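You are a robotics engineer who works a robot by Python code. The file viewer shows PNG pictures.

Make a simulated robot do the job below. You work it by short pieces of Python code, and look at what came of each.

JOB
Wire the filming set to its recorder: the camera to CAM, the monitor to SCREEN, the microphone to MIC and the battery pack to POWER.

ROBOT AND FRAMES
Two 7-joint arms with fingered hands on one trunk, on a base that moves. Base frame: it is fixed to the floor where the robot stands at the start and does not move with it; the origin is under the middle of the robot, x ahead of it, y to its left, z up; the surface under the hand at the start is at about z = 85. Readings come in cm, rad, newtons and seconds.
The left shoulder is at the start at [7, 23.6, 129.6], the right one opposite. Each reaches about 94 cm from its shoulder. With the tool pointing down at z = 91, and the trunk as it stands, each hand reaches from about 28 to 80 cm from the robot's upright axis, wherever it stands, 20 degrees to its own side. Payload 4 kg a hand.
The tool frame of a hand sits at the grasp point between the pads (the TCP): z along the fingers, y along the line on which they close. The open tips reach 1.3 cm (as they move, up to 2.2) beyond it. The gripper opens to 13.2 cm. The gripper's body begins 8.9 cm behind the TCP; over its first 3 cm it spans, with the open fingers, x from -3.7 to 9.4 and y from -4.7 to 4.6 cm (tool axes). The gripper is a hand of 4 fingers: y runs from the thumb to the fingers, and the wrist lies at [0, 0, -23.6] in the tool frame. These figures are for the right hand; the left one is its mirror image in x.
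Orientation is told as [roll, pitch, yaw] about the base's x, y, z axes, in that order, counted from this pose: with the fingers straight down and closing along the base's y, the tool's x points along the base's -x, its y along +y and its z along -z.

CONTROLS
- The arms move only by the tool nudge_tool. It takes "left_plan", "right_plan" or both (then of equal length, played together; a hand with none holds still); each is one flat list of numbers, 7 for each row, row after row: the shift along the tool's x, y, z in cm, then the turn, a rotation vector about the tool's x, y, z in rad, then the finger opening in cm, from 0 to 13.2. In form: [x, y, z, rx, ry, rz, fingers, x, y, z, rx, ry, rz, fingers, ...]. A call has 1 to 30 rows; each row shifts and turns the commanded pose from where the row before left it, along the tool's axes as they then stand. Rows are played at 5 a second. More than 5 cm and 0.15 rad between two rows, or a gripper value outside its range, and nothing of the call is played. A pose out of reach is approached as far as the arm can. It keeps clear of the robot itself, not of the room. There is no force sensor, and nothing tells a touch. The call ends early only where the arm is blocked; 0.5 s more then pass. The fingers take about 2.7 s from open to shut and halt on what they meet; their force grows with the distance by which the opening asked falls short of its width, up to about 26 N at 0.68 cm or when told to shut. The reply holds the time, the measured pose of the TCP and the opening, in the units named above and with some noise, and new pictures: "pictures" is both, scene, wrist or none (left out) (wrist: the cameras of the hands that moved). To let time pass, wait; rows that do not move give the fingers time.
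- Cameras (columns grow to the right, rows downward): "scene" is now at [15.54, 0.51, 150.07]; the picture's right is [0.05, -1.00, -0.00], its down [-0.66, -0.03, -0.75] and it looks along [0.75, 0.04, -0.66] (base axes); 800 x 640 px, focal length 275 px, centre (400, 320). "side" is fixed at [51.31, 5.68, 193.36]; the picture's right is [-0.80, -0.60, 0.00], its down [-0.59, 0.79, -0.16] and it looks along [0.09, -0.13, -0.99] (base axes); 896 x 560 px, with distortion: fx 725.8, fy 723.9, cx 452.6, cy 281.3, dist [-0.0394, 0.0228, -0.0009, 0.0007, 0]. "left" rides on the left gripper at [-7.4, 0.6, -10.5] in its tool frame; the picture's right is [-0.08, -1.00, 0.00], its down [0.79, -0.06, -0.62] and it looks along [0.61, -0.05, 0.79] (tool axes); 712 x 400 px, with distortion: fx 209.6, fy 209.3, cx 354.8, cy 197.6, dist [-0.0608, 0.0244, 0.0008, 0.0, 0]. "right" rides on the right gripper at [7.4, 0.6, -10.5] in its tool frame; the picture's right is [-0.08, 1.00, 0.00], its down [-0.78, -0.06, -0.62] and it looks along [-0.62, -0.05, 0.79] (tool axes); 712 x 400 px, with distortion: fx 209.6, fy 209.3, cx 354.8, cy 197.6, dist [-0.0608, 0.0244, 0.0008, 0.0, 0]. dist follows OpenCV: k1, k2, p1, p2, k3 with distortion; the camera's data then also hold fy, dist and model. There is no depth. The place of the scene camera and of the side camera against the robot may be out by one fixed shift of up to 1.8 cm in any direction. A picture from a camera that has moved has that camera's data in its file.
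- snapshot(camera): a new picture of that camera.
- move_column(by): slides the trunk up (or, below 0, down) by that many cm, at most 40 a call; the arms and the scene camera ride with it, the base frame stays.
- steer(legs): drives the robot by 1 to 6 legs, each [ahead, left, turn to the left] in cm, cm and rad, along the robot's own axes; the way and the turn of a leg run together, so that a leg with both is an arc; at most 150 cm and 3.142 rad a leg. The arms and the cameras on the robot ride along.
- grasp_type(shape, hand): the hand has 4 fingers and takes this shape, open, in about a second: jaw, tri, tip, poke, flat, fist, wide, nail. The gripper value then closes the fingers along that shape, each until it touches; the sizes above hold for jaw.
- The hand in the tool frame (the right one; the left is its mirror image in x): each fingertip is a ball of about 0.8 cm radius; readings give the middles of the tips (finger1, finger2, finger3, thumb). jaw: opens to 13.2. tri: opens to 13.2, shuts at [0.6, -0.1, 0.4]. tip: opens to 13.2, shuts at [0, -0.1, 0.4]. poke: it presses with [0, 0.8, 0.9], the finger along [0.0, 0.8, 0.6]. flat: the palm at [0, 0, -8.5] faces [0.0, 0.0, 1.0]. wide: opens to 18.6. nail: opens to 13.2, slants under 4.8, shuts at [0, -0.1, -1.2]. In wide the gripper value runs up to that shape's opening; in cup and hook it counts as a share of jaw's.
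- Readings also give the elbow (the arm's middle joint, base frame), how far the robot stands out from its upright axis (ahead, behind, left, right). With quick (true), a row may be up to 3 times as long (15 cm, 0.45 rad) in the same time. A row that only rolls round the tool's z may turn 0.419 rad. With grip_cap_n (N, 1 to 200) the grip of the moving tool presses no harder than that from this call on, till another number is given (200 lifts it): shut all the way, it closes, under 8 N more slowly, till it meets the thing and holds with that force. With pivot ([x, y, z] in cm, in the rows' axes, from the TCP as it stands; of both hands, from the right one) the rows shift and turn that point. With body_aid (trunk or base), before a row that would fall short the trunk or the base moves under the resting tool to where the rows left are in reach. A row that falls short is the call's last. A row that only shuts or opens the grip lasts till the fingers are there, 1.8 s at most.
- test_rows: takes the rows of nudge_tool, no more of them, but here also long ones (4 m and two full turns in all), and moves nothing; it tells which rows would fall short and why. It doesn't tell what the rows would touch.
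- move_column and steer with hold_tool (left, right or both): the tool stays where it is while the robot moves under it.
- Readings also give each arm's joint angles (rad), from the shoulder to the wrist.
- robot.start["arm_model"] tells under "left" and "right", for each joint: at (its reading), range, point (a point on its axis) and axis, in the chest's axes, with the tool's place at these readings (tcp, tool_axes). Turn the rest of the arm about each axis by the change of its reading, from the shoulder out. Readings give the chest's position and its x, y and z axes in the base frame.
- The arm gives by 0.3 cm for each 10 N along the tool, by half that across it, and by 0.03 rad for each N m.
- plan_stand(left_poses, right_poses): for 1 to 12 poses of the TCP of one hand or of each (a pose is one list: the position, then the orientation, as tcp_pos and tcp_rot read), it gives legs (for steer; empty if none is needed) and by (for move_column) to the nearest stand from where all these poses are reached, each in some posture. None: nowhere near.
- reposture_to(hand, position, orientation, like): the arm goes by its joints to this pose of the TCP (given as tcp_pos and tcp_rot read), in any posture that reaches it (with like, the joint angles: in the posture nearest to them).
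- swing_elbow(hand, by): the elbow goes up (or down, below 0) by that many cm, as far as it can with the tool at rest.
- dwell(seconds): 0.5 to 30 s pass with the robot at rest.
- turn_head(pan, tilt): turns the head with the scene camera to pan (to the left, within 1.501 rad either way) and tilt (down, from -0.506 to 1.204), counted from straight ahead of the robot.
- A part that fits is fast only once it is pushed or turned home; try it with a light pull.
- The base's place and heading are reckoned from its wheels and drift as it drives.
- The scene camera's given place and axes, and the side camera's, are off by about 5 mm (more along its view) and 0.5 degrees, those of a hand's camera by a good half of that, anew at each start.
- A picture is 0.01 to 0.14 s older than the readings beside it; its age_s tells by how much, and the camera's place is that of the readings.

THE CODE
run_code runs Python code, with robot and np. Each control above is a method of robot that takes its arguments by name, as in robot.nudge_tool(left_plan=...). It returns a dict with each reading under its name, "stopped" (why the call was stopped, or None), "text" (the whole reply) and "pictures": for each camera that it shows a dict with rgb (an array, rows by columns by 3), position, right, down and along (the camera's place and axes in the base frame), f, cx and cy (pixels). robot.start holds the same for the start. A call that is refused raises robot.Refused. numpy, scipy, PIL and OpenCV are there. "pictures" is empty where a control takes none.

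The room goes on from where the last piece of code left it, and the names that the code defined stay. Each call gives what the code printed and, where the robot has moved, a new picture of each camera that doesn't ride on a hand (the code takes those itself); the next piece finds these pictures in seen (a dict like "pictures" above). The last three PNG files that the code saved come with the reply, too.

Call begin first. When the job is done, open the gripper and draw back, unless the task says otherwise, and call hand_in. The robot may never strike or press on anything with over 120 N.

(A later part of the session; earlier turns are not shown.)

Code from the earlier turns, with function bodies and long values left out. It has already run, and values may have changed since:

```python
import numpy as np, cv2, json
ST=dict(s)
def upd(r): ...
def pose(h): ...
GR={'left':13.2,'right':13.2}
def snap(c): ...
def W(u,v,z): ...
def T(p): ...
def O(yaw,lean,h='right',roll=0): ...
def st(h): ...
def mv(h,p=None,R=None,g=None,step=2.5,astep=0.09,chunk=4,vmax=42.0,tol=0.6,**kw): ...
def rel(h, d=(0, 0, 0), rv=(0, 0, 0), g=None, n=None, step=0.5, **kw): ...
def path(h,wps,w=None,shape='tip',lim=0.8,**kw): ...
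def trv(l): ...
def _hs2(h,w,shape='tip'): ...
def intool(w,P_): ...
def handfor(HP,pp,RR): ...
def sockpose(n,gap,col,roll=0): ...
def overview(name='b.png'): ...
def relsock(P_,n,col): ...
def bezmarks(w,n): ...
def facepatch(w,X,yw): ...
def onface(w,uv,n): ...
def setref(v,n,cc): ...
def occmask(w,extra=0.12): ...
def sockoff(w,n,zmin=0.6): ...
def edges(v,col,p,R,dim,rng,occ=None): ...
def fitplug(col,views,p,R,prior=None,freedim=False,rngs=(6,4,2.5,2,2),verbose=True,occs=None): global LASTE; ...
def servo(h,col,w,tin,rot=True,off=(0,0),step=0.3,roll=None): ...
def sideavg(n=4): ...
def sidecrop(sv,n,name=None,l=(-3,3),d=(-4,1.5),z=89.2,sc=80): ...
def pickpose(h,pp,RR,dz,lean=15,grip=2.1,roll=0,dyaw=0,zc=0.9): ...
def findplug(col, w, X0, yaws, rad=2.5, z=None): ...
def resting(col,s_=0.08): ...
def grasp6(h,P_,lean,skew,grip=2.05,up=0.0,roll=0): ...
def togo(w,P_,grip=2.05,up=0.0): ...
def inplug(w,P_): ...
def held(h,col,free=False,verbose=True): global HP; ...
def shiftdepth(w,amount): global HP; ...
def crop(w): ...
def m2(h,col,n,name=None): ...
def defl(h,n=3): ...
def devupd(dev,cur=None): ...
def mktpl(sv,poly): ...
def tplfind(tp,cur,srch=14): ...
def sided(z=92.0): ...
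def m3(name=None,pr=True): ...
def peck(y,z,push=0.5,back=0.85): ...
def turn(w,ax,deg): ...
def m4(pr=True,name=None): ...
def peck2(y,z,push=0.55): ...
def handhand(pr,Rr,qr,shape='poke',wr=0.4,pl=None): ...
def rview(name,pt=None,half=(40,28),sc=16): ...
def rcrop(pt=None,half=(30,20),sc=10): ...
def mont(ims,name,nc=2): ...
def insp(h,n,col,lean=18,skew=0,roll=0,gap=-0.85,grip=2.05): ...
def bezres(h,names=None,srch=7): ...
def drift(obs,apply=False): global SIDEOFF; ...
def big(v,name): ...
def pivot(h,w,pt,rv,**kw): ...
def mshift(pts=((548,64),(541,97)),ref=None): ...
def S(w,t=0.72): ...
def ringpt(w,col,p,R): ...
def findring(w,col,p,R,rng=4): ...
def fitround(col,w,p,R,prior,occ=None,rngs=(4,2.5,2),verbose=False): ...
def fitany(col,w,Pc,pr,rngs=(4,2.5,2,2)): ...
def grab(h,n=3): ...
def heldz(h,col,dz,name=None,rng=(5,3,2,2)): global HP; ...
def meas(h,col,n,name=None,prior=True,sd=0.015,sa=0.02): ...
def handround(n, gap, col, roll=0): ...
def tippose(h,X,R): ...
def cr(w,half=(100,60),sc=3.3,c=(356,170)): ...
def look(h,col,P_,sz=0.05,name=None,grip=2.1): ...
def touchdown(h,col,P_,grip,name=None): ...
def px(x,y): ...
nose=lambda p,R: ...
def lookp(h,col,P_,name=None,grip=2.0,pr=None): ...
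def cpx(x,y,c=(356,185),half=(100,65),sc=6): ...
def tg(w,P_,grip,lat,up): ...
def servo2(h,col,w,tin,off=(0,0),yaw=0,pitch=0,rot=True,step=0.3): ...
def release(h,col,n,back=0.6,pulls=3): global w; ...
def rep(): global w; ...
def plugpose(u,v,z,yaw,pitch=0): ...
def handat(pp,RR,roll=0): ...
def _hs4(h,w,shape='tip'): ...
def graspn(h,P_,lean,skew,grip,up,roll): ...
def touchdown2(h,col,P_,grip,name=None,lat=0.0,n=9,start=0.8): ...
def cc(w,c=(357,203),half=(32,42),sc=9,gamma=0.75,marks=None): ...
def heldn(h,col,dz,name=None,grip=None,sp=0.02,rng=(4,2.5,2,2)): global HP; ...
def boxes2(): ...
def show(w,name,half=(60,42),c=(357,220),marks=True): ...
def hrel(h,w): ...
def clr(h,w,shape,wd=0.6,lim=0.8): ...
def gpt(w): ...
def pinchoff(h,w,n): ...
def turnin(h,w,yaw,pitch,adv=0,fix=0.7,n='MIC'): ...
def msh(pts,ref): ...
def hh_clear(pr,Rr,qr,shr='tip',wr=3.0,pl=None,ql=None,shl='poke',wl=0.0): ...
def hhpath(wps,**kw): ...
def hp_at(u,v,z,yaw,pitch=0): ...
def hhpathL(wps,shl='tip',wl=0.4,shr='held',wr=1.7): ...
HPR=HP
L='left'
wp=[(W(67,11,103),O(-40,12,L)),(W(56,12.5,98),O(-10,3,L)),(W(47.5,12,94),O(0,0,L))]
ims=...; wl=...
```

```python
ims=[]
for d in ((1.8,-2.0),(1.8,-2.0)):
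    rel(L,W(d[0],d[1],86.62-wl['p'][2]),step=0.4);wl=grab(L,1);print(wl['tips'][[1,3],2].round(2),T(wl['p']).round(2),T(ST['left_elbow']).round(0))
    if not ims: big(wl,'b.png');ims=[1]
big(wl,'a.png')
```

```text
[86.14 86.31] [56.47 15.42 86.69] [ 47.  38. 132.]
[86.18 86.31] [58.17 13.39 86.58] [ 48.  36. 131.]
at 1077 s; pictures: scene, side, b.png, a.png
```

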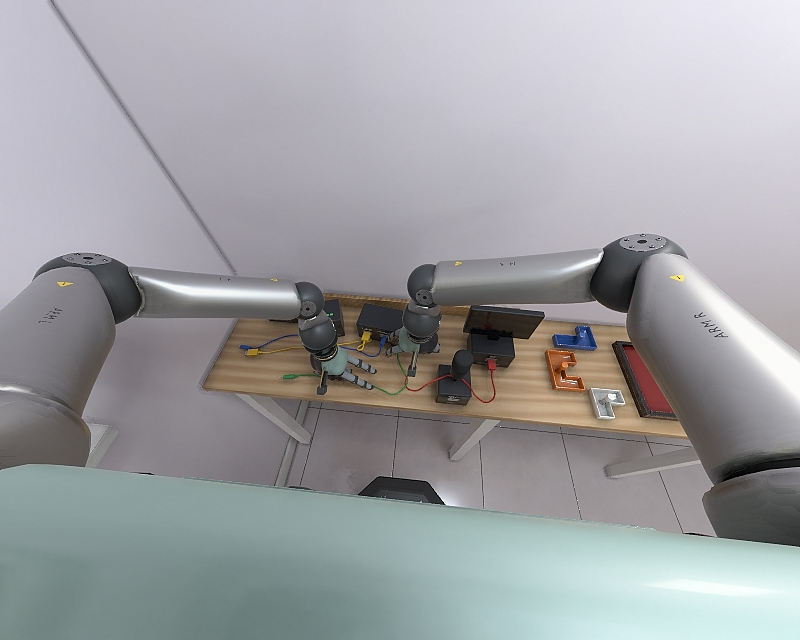

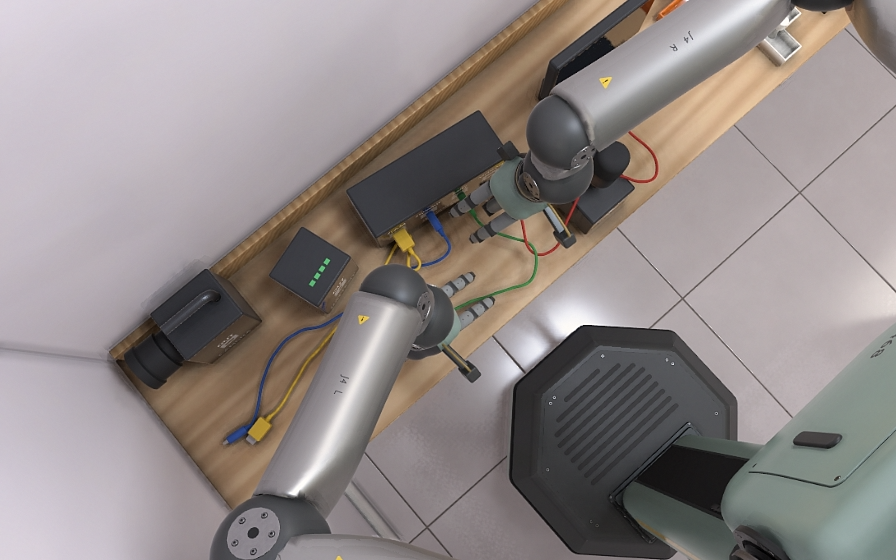

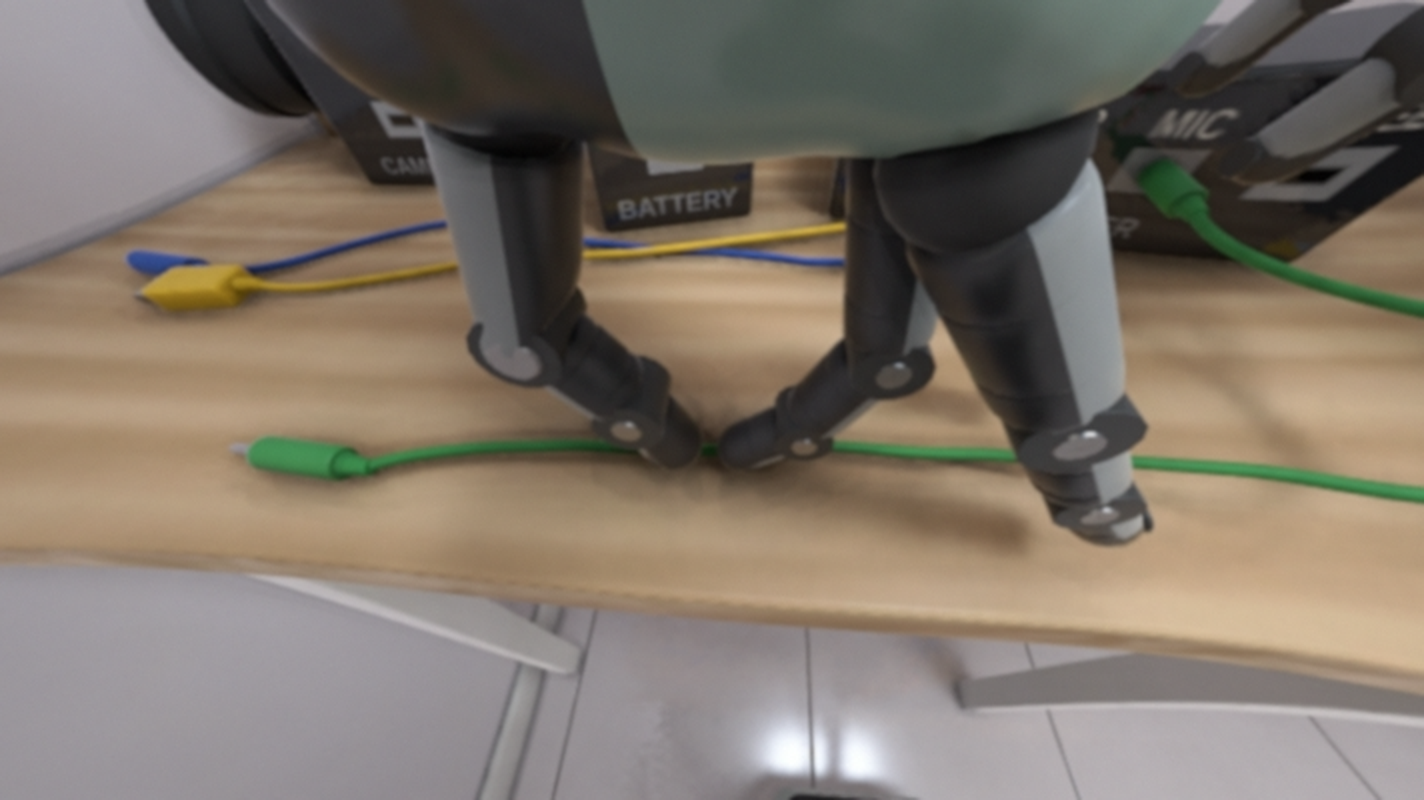

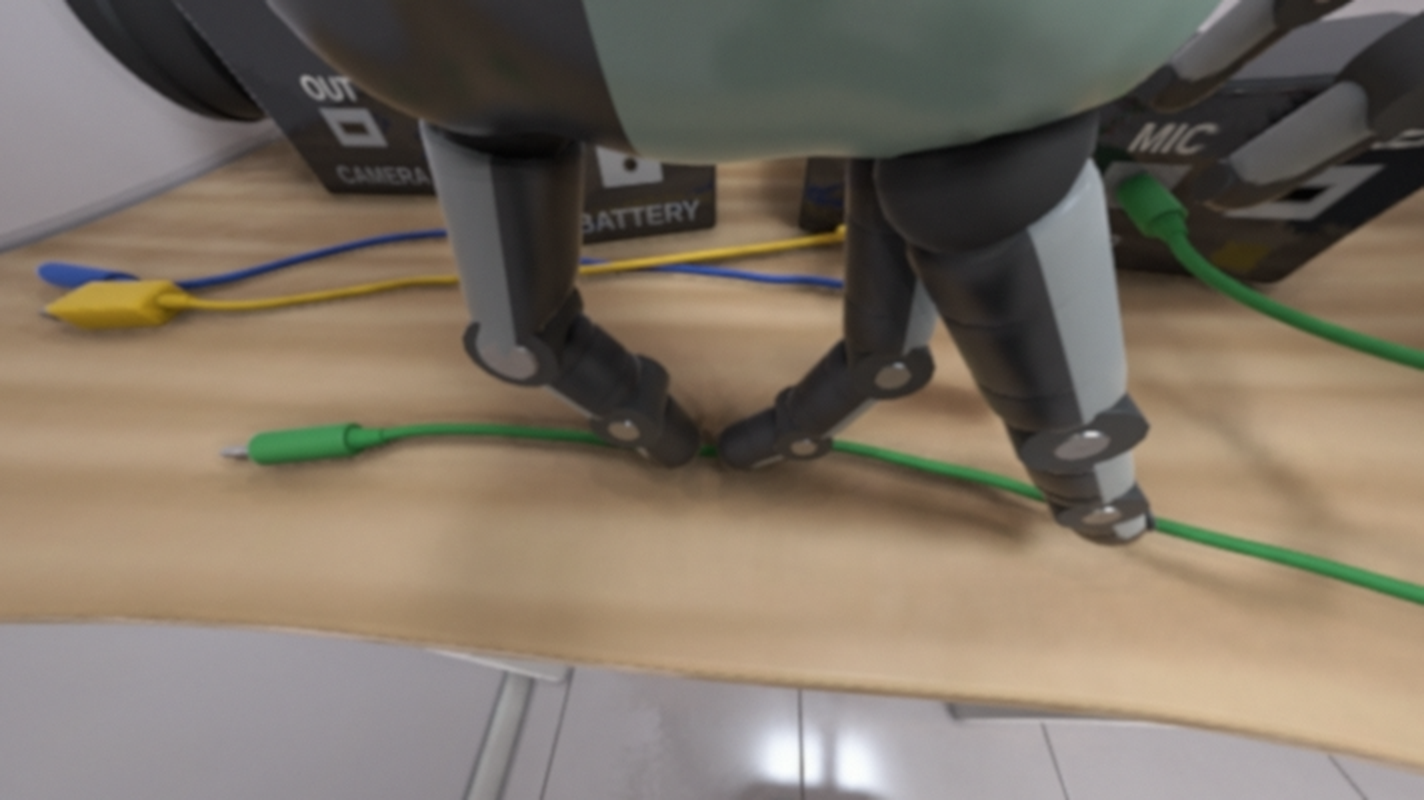

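```python
rel(L,W(1.0,0,86.62-wl['p'][2]),step=0.4)
h='right';col='red';HP=HPR
w=heldz(h,col,0.52)
pp,RR=sockpose('SCREEN',1.2,col);a=handfor(HP,pp,RR);print(path(h,[a],w=1.7,shape='held'));hhpath([a],shr='held',wr=1.7,shl='tip',wl=0.4)
mv(h,*a,step=0.7,astep=0.05)
w=heldz(h,col,0.52)
w=meas(h,col,'SCREEN','a.png');big(w,'b.png');Rs=w['Rs'];print(hrel(h,w))
```

```text
plug [67.59 -8.49 92.39] [-4.2 13.3 -0.5] w 1.66 thumb, finger in plug frame [-1.98 -1.98  0.61] [-2.14  1.3   0.42]
clear right [] jmargin 0.32
every row is in reach
True
hand-hand [(3.3, 'f3', 'f1')]
plug [68.11 -8.53 88.74] [-8.8 -2.7 -0.6] w 1.66 thumb, finger in plug frame [-2.05 -2.    0.58] [-2.23  1.29  0.45]
tip [-1.    0.13 -0.27] s -1.30 ypr [-0.7 -3.2 -0.7] | off [0.1  0.02] q 0.92 | in hand [-0. -0.  0.] [-0.1 -0.5 -0. ] | tcp in -3.97 w 1.66
[1.7 0.5 2. ]
at 1084 s; pictures: scene, side, a.png, b.png
```

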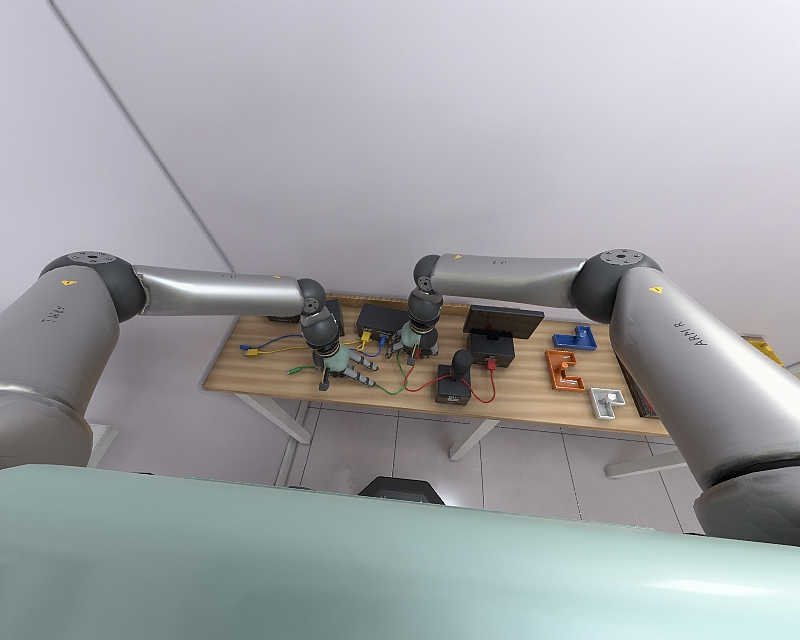

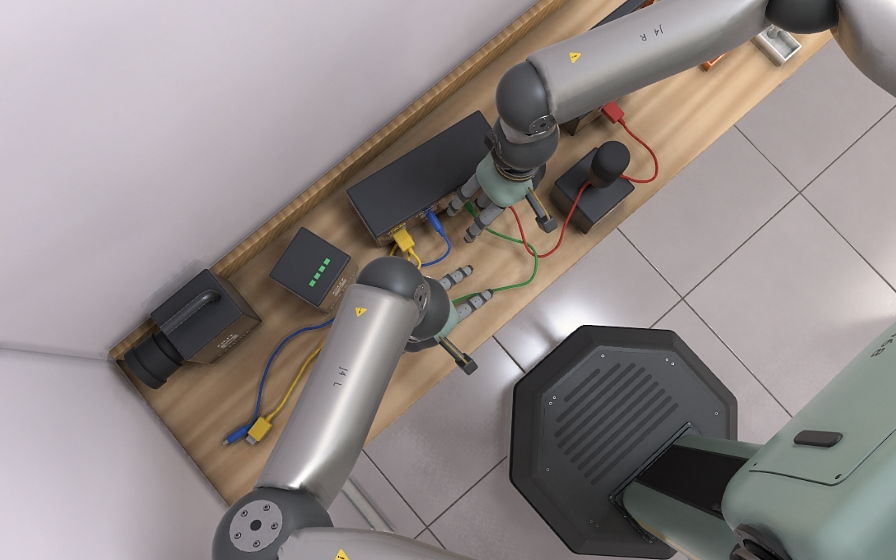

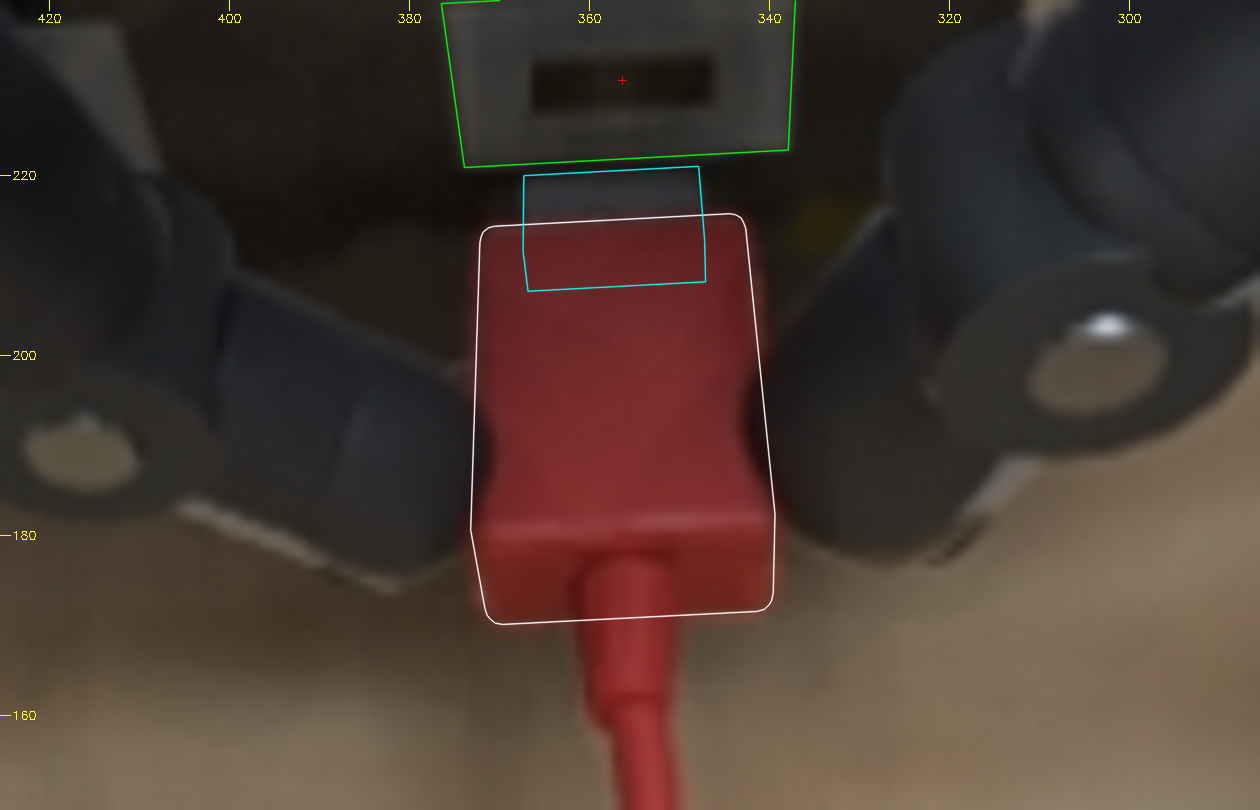

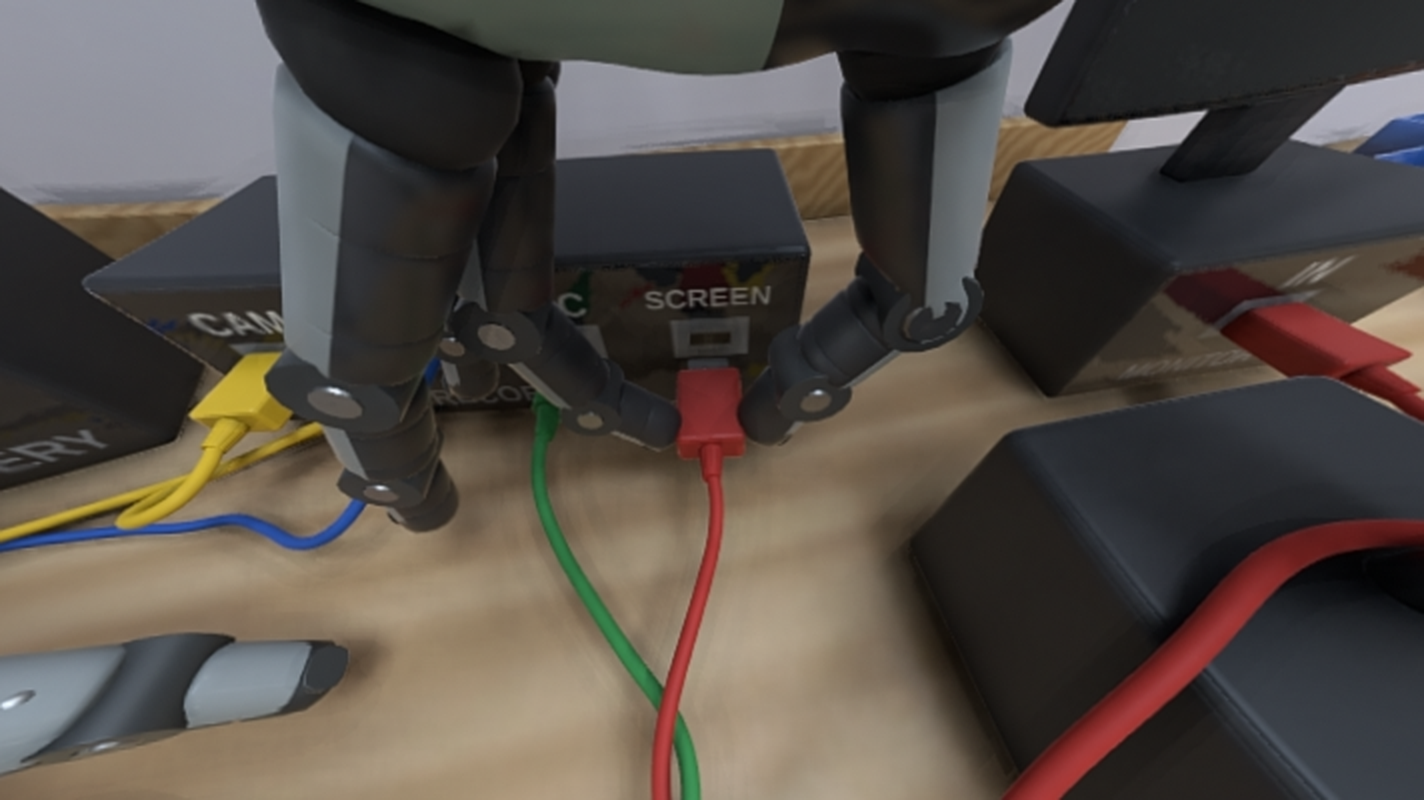

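```python
rel(h,(0,0,0),g=1.0,n=2,grip_cap_n=20)
w=heldz(h,col,0.58);w=meas(h,col,'SCREEN')
servo2(h,col,w,-0.35,off=(0,0.0),yaw=3.5,pitch=2.5);w=meas(h,col,'SCREEN');print(hrel(h,w),clr(h,w,'held',1.7));show(w,'a.png',c=(357,210))
servo2(h,col,w,0.0,off=(0,0.0),rot=False);w=meas(h,col,'SCREEN');print(hrel(h,w),clr(h,w,'held',1.7));show(w,'b.png',c=(357,210),marks=False)
for i in range(2):
    rel(h,Rs[:,0]*0.17);w=meas(h,col,'SCREEN');print(hrel(h,w),clr(h,w,'held',1.7),pinchoff(h,w,'SCREEN').round(2))
show(w,'c.png',c=(357,210),marks=False)
```

```text
plug [68.17 -8.47 88.72] [-7.6 -1.6  0.2] w 1.64 thumb, finger in plug frame [-2.12 -2.01  0.66] [-2.23  1.28  0.48]
tip [-0.96  0.2  -0.27] s -1.25 ypr [ 0.4 -2.1  0.1] | off [0.1  0.02] q 0.92 | in hand [-0.01 -0.01  0.  ] [-0.2 -0.4 -0.1] | tcp in -3.96 w 1.64
tip [-0.45  0.01  0.22] s -0.20 ypr [ 3.8  3.6 -0.1] | off [ 0.01 -0.1 ] q 0.93 | in hand [-0.01 -0.02  0.  ] [-0.3  0.6  0.1] | tcp in -3.51 w 1.64
[5.3 5.2 1.6] {}
tip [-0.03 -0.05 -0.02] s -0.05 ypr [ 3.8  5.9 -0.6] | off [-0.02 -0.17] q 0.91 | in hand [0.03 0.03 0.06] [-0.3  3.  -0.4] | tcp in -3.12 w 1.62
[5.2 5.1 1.6] {('f3', 'rec'): 0.59, ('f3', 'pMIC'): 0.61}
tip [ 0.2   0.03 -0.13] s 0.05 ypr [ 4.1  5.4 -0.5] | off [-0.09  0.06] q 0.91 | in hand [0.01 0.04 0.04] [-0.1  2.6 -0.4] | tcp in -2.88 w 1.62
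[5.4 5.  1.6] {('f3', 'rec'): 0.37, ('f3', 'pMIC'): 0.66} [-2.81 -0.18 -0.42]
tip [ 0.26  0.03 -0.15] s 0.09 ypr [ 4.4  5.9 -0.6] | off [-0.08  0.06] q 0.92 | in hand [0.02 0.05 0.05] [ 0.1  3.  -0.4] | tcp in -2.82 w 1.61
[5.4 5.  1.6] {('f3', 'rec'): 0.32, ('f3', 'pMIC'): 0.64} [-2.75 -0.2  -0.46]
at 1090 s; pictures: scene, side, a.png, b.png, c.png
```

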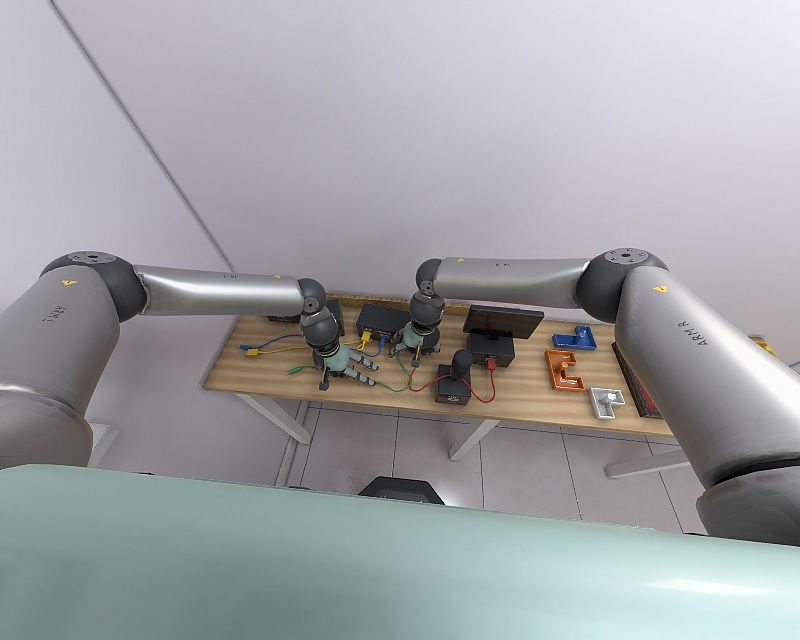

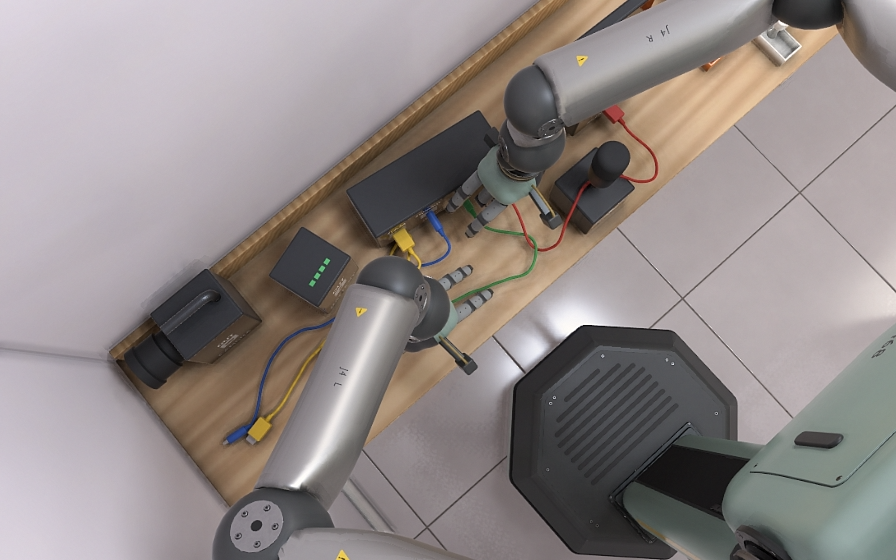

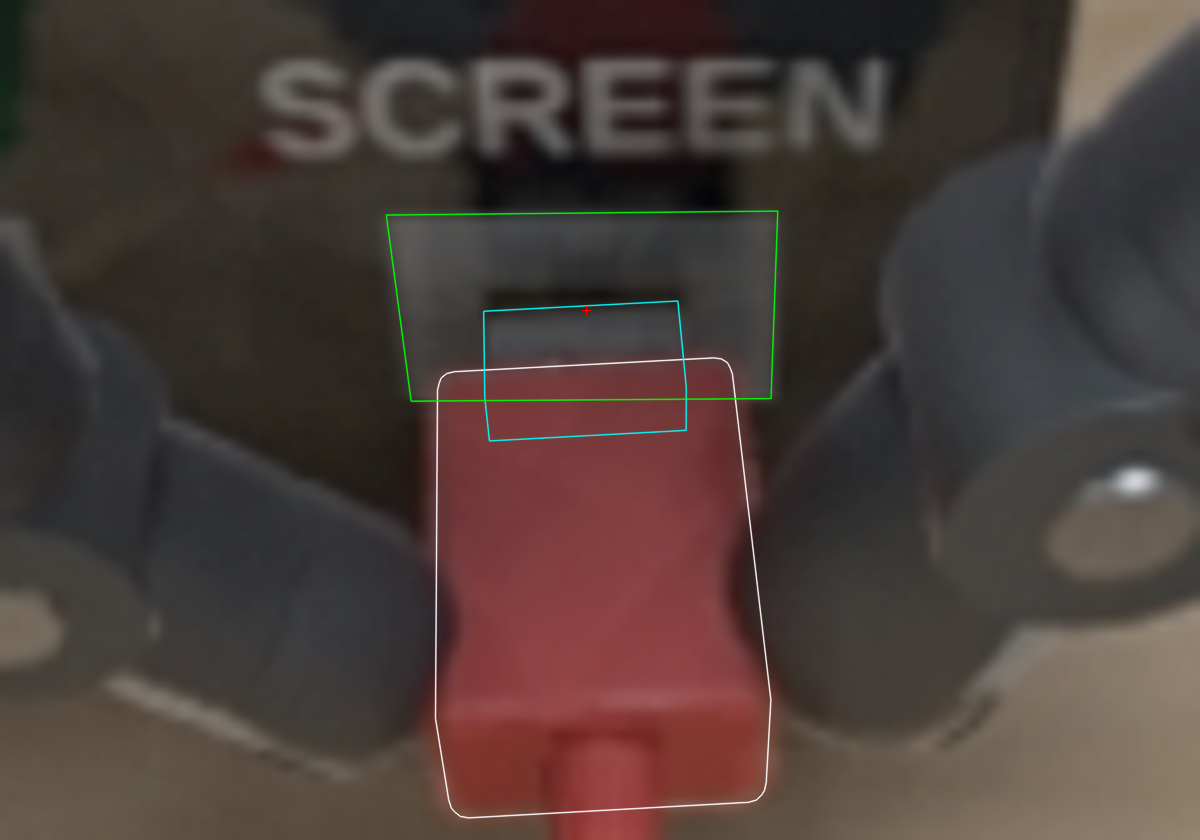

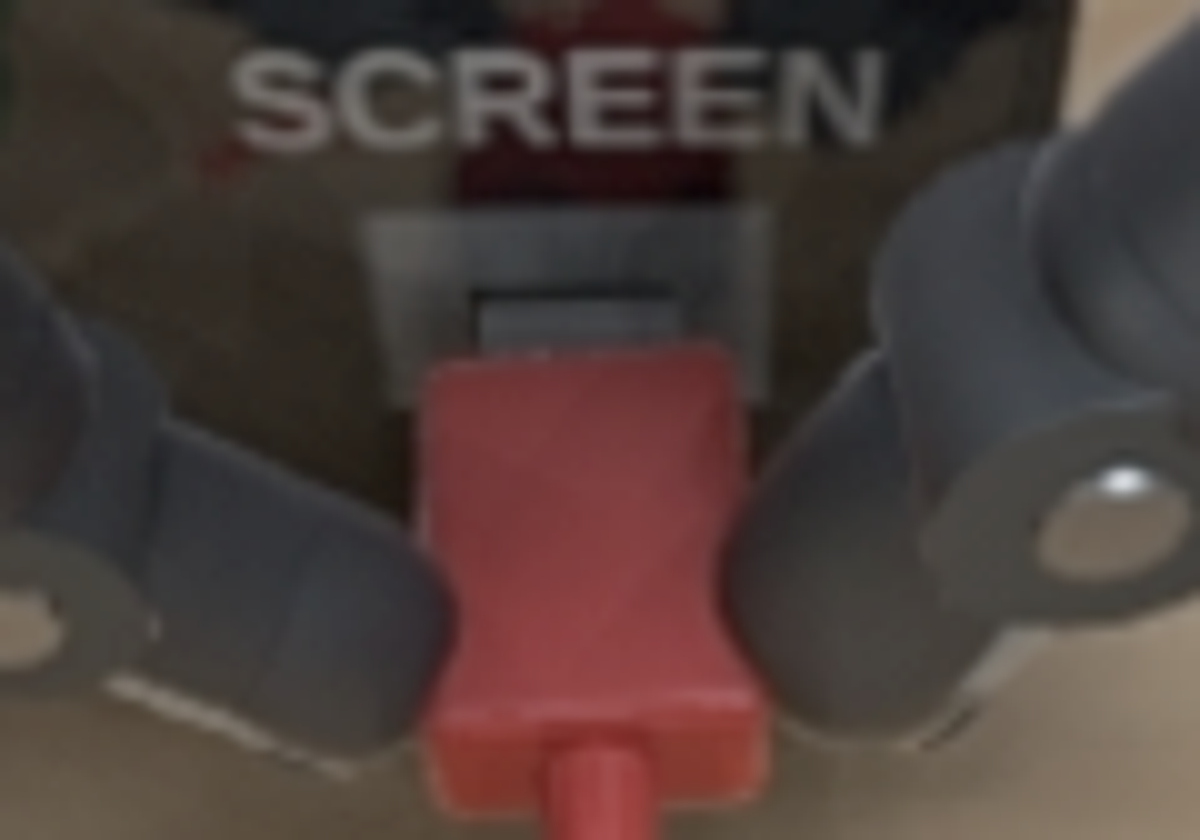

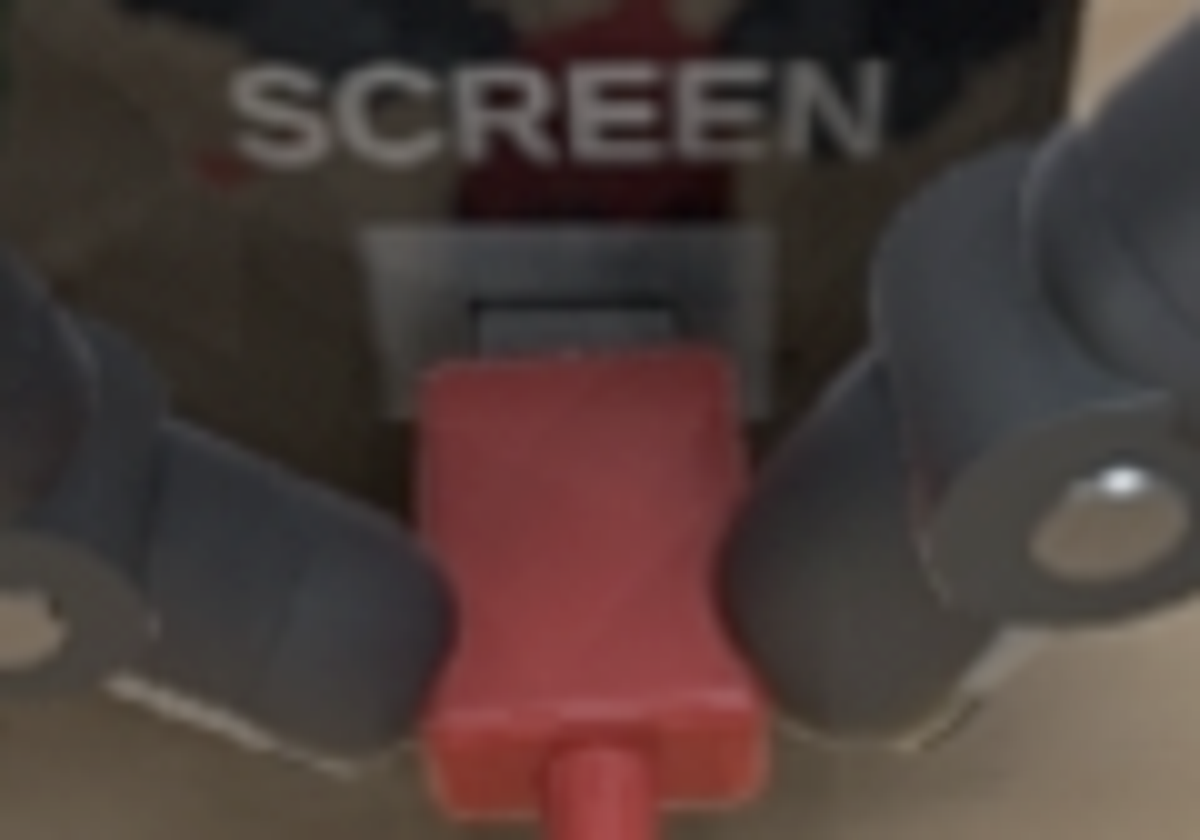

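```python
rel(h,Rs@np.array([0.0,0.1,0.2]),n=2);w=meas(h,col,'SCREEN');print(hrel(h,w),clr(h,w,'held',1.7),pinchoff(h,w,'SCREEN').round(2));show(w,'a.png',c=(357,210),marks=False)
turnin(h,w,1.5,1.5,0.12,fix=0.9,n='SCREEN');w=meas(h,col,'SCREEN');print(hrel(h,w),clr(h,w,'held',1.7),pinchoff(h,w,'SCREEN').round(2))
turnin(h,w,1.5,1.5,0.12,fix=0.9,n='SCREEN');w=meas(h,col,'SCREEN');print(hrel(h,w),clr(h,w,'held',1.7),pinchoff(h,w,'SCREEN').round(2));show(w,'b.png',c=(357,210),marks=False)
```

```text
tip [ 0.21  0.02 -0.04] s 0.17 ypr [ 4.2  3.5 -0.7] | off [-0.01 -0.05] q 0.91 | in hand [-0.03  0.03 -0.02] [-0.   0.6 -0.5] | tcp in -2.82 w 1.61
[5.3 5.  1.6] {('f3', 'rec'): 0.31, ('f3', 'pMIC'): 0.76} [-2.77 -0.2  -0.22]
tip [0.18 0.06 0.04] s 0.23 ypr [ 4.1  3.7 -1.1] | off [ 0.02 -0.01] q 0.90 | in hand [-0.05 -0.04 -0.06] [-1.4 -0.5 -0.4] | tcp in -2.84 w 1.61
[6.6 6.4 1. ] {('f3', 'rec'): 0.5} [-2.78 -0.15 -0.15]
tip [0.2  0.11 0.11] s 0.34 ypr [ 4.6  3.8 -0.9] | off [-0.   -0.08] q 0.89 | in hand [-0.09 -0.09 -0.11] [-1.9 -1.7 -0.3] | tcp in -2.79 w 1.61
[7.7 7.5 0.9] {('f3', 'rec'): 0.6} [-2.73 -0.13 -0.08]
at 1094 s; pictures: scene, side, a.png, b.png
```

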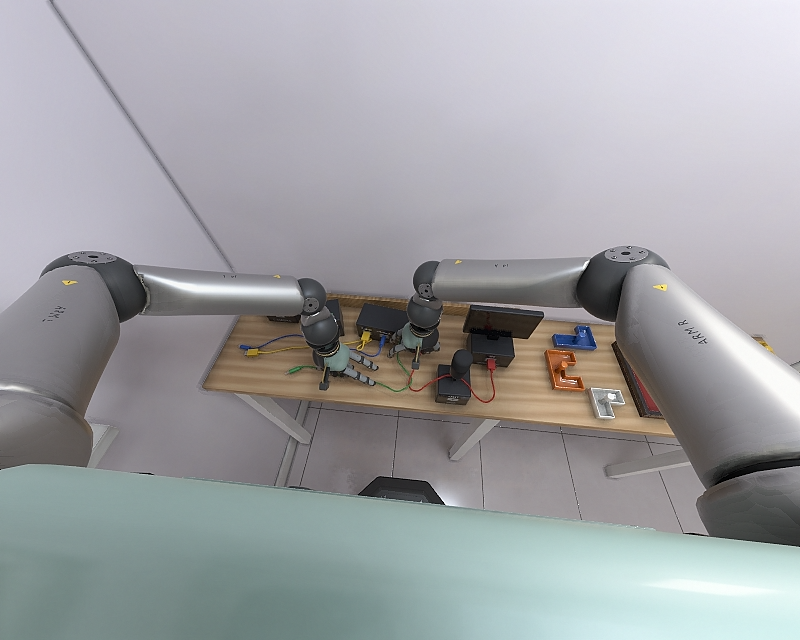

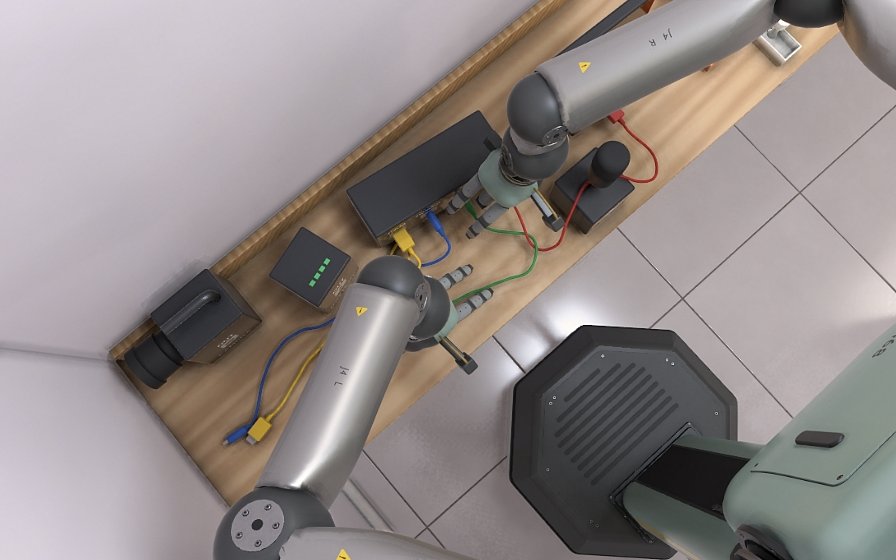

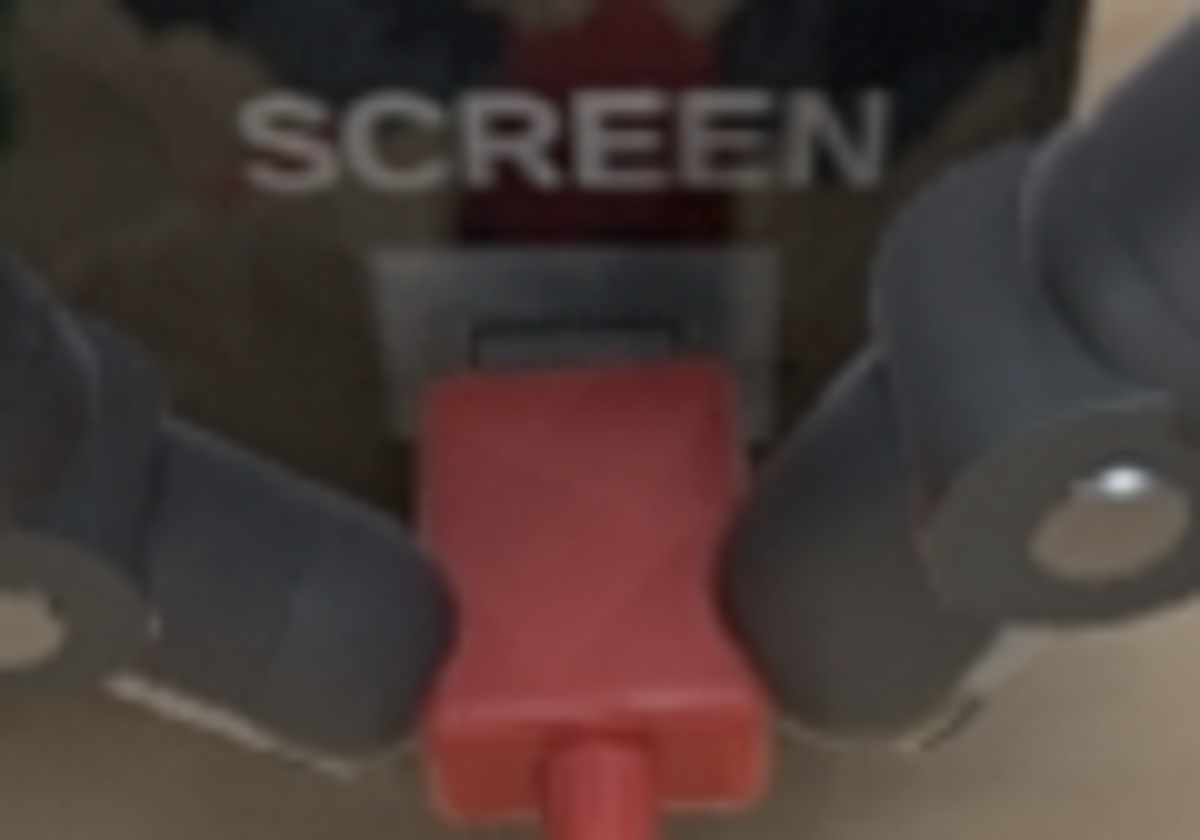

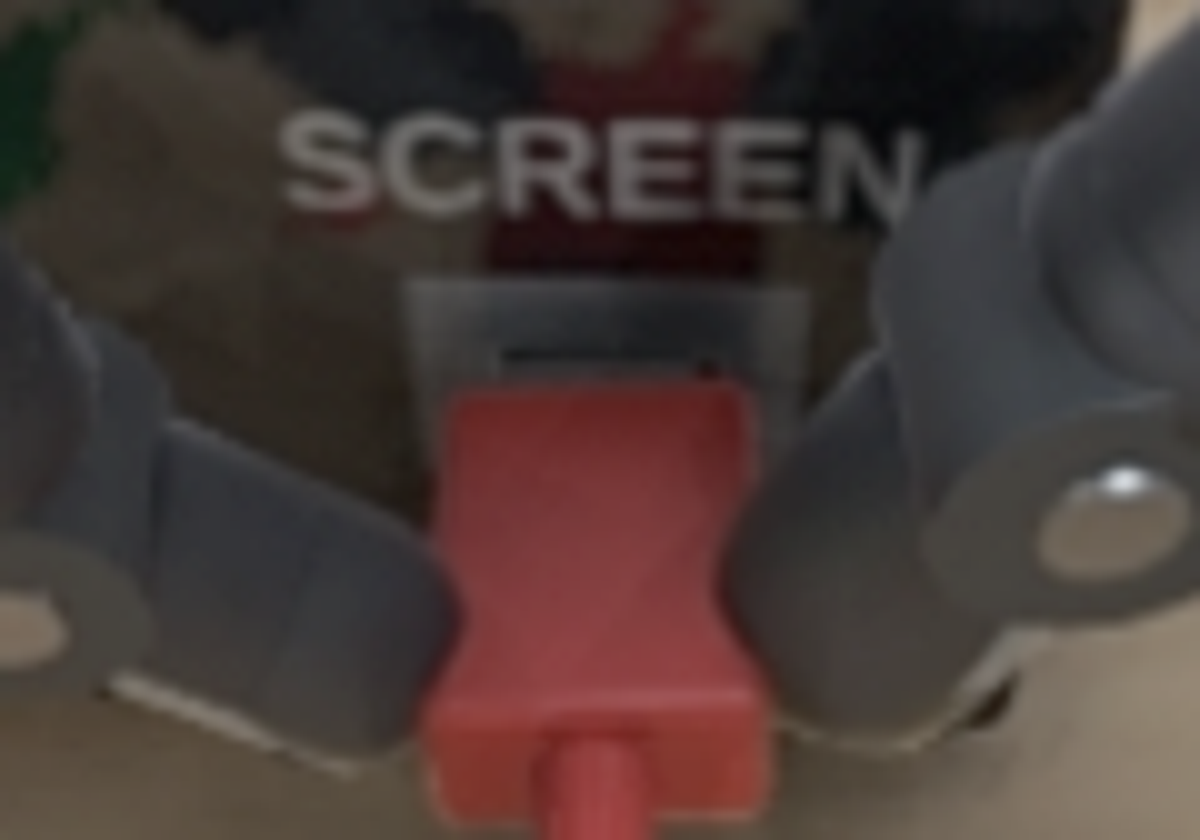

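```python
rel(h,Rs@np.array([-0.05,0.12,0.05]),n=2)
rel(L,W(0,0,1.5),step=0.5);rel(L,W(0,1,7),step=1.5);wl=grab(L,1);big(wl,'a.png')
upd(robot.grasp_type(shape='fist',hand='left'));GR['left']=0.0
for tgt in ((75.5,0,94),(75,-3,94),(74.8,-5,94)):
    wp=[(W(66,12,101),O(-35,15,L)),(W(73,5,100),O(-58,25,L)),(W(*tgt)+[0,0,2],O(-61,25,L)),(W(*tgt),O(-61,25,L))]
    hhpathL(wp,shl='poke',wl=0.0)
print(path(L,wp[:3],w=0.0,shape='poke'))
```

```text
hand-hand, elbow v [(10.3, 'f3', 'palm', 40), (5.2, 'f3', 'palm', 37), (1.6, 'f3', 'palm', 31), (1.0, 'f3', 'f3', 31)]
hand-hand, elbow v [(10.3, 'f3', 'palm', 40), (5.2, 'f3', 'palm', 37), (-0.4, 'f3', 'palm', 30), (-1.1, 'f2', 'f3', 29)]
hand-hand, elbow v [(10.3, 'f3', 'palm', 40), (5.2, 'f3', 'palm', 37), (-1.4, 'f2', 'f3', 28), (-1.7, 'f1', 'f3', 28)]
clear left [] jmargin 0.25
every row is in reach
True
at 1100 s; pictures: scene, side, a.png
```

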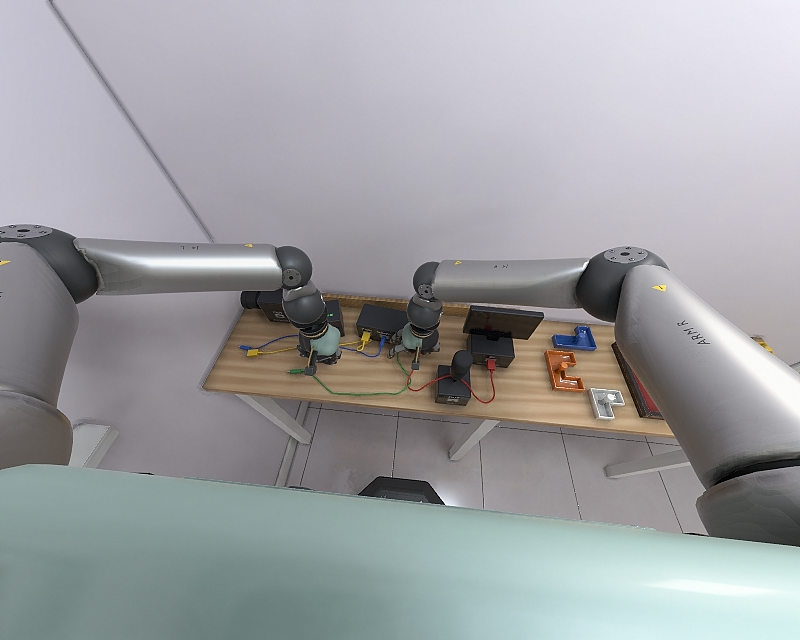

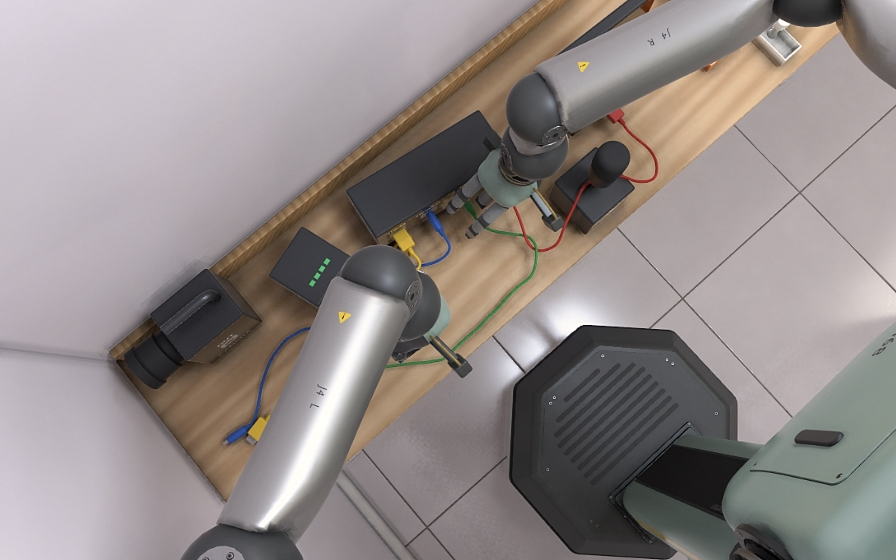

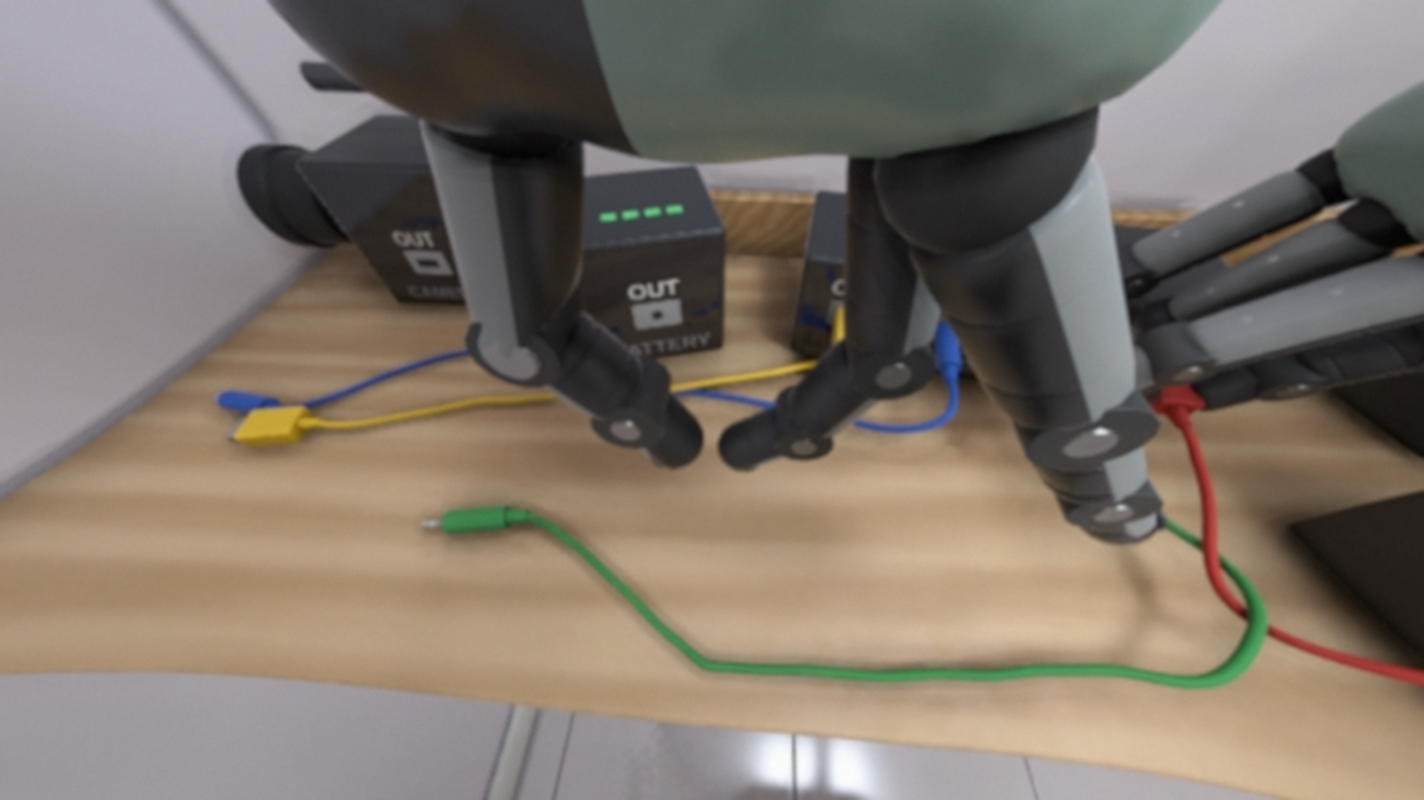

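```python
Rf=O(-63,27,L)
wp=[(W(66,12,101),O(-35,15,L)),(W(74,5,100),O(-58,25,L)),(W(76.2,0,96),Rf)]
hhpathL(wp+[(W(76.2,0,93.8),Rf)],shl='poke',wl=0.0);print(path(L,wp,w=0.0,shape='poke'))
for a in wp: mv(L,*a,step=2.2)
st(L)
S3=snap('side')
z0=pose(L)[0][2];cmd=z0
for dz in (1.3,0.4,0.4,0.4,0.3,0.3,0.3,0.3):
    rel(L,(0,0,-dz),step=0.7);cmd-=dz;z=pose(L)[0][2];print('cmd %.2f z %.2f'%(cmd,z),np.array(ST['left_fingertips'])[[1,3]].ravel())
    if z-cmd>0.45 or cmd<92.75: break
w=meas(h,col,'SCREEN');print(hrel(h,w),clr(h,w,'held',1.7),pinchoff(h,w,'SCREEN').round(2));big(w,'a.png')
```

```text
hand-hand, elbow v [(10.3, 'f3', 'palm', 40), (5.4, 'f3', 'palm', 36), (2.1, 'f3', 'palm', 32), (1.5, 'f3', 'f3', 31)]
clear left [] jmargin 0.25
every row is in reach
True
left uvz [76.24 -0.09 96.16] yaw -63.2 lean 27.0 roll -0.2 w 0.0 elbow [ 52.  32. 135.] q [1.395, 0.565, -1.855, 1.475, -0.717, -0.009, -0.23] chest [ 15.2  -8.  141.7]
cmd 94.86 z 94.65 [ 0.   -0.54  0.59 -0.05 -1.33 -0.05]
cmd 94.46 z 94.36 [ 0.   -0.54  0.59 -0.05 -1.33 -0.05]
cmd 94.06 z 94.08 [ 0.   -0.54  0.59 -0.05 -1.33 -0.05]
cmd 93.66 z 94.03 [-0.07 -0.45  0.48  0.04 -1.4   0.01]
cmd 93.36 z 93.92 [-0.07 -0.45  0.48  0.04 -1.4   0.01]
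tip [0.27 0.08 0.12] s 0.41 ypr [ 3.8  2.7 -0.9] | off [-0.1  -0.07] q 0.92 | in hand [-0.1  -0.14 -0.14] [-2.7 -2.8 -0.2] | tcp in -2.72 w 1.56
[7.7 7.6 0.8] {('f3', 'rec'): 0.52} [-2.66 -0.11 -0.02]
at 1109 s; pictures: scene, side, a.png
```

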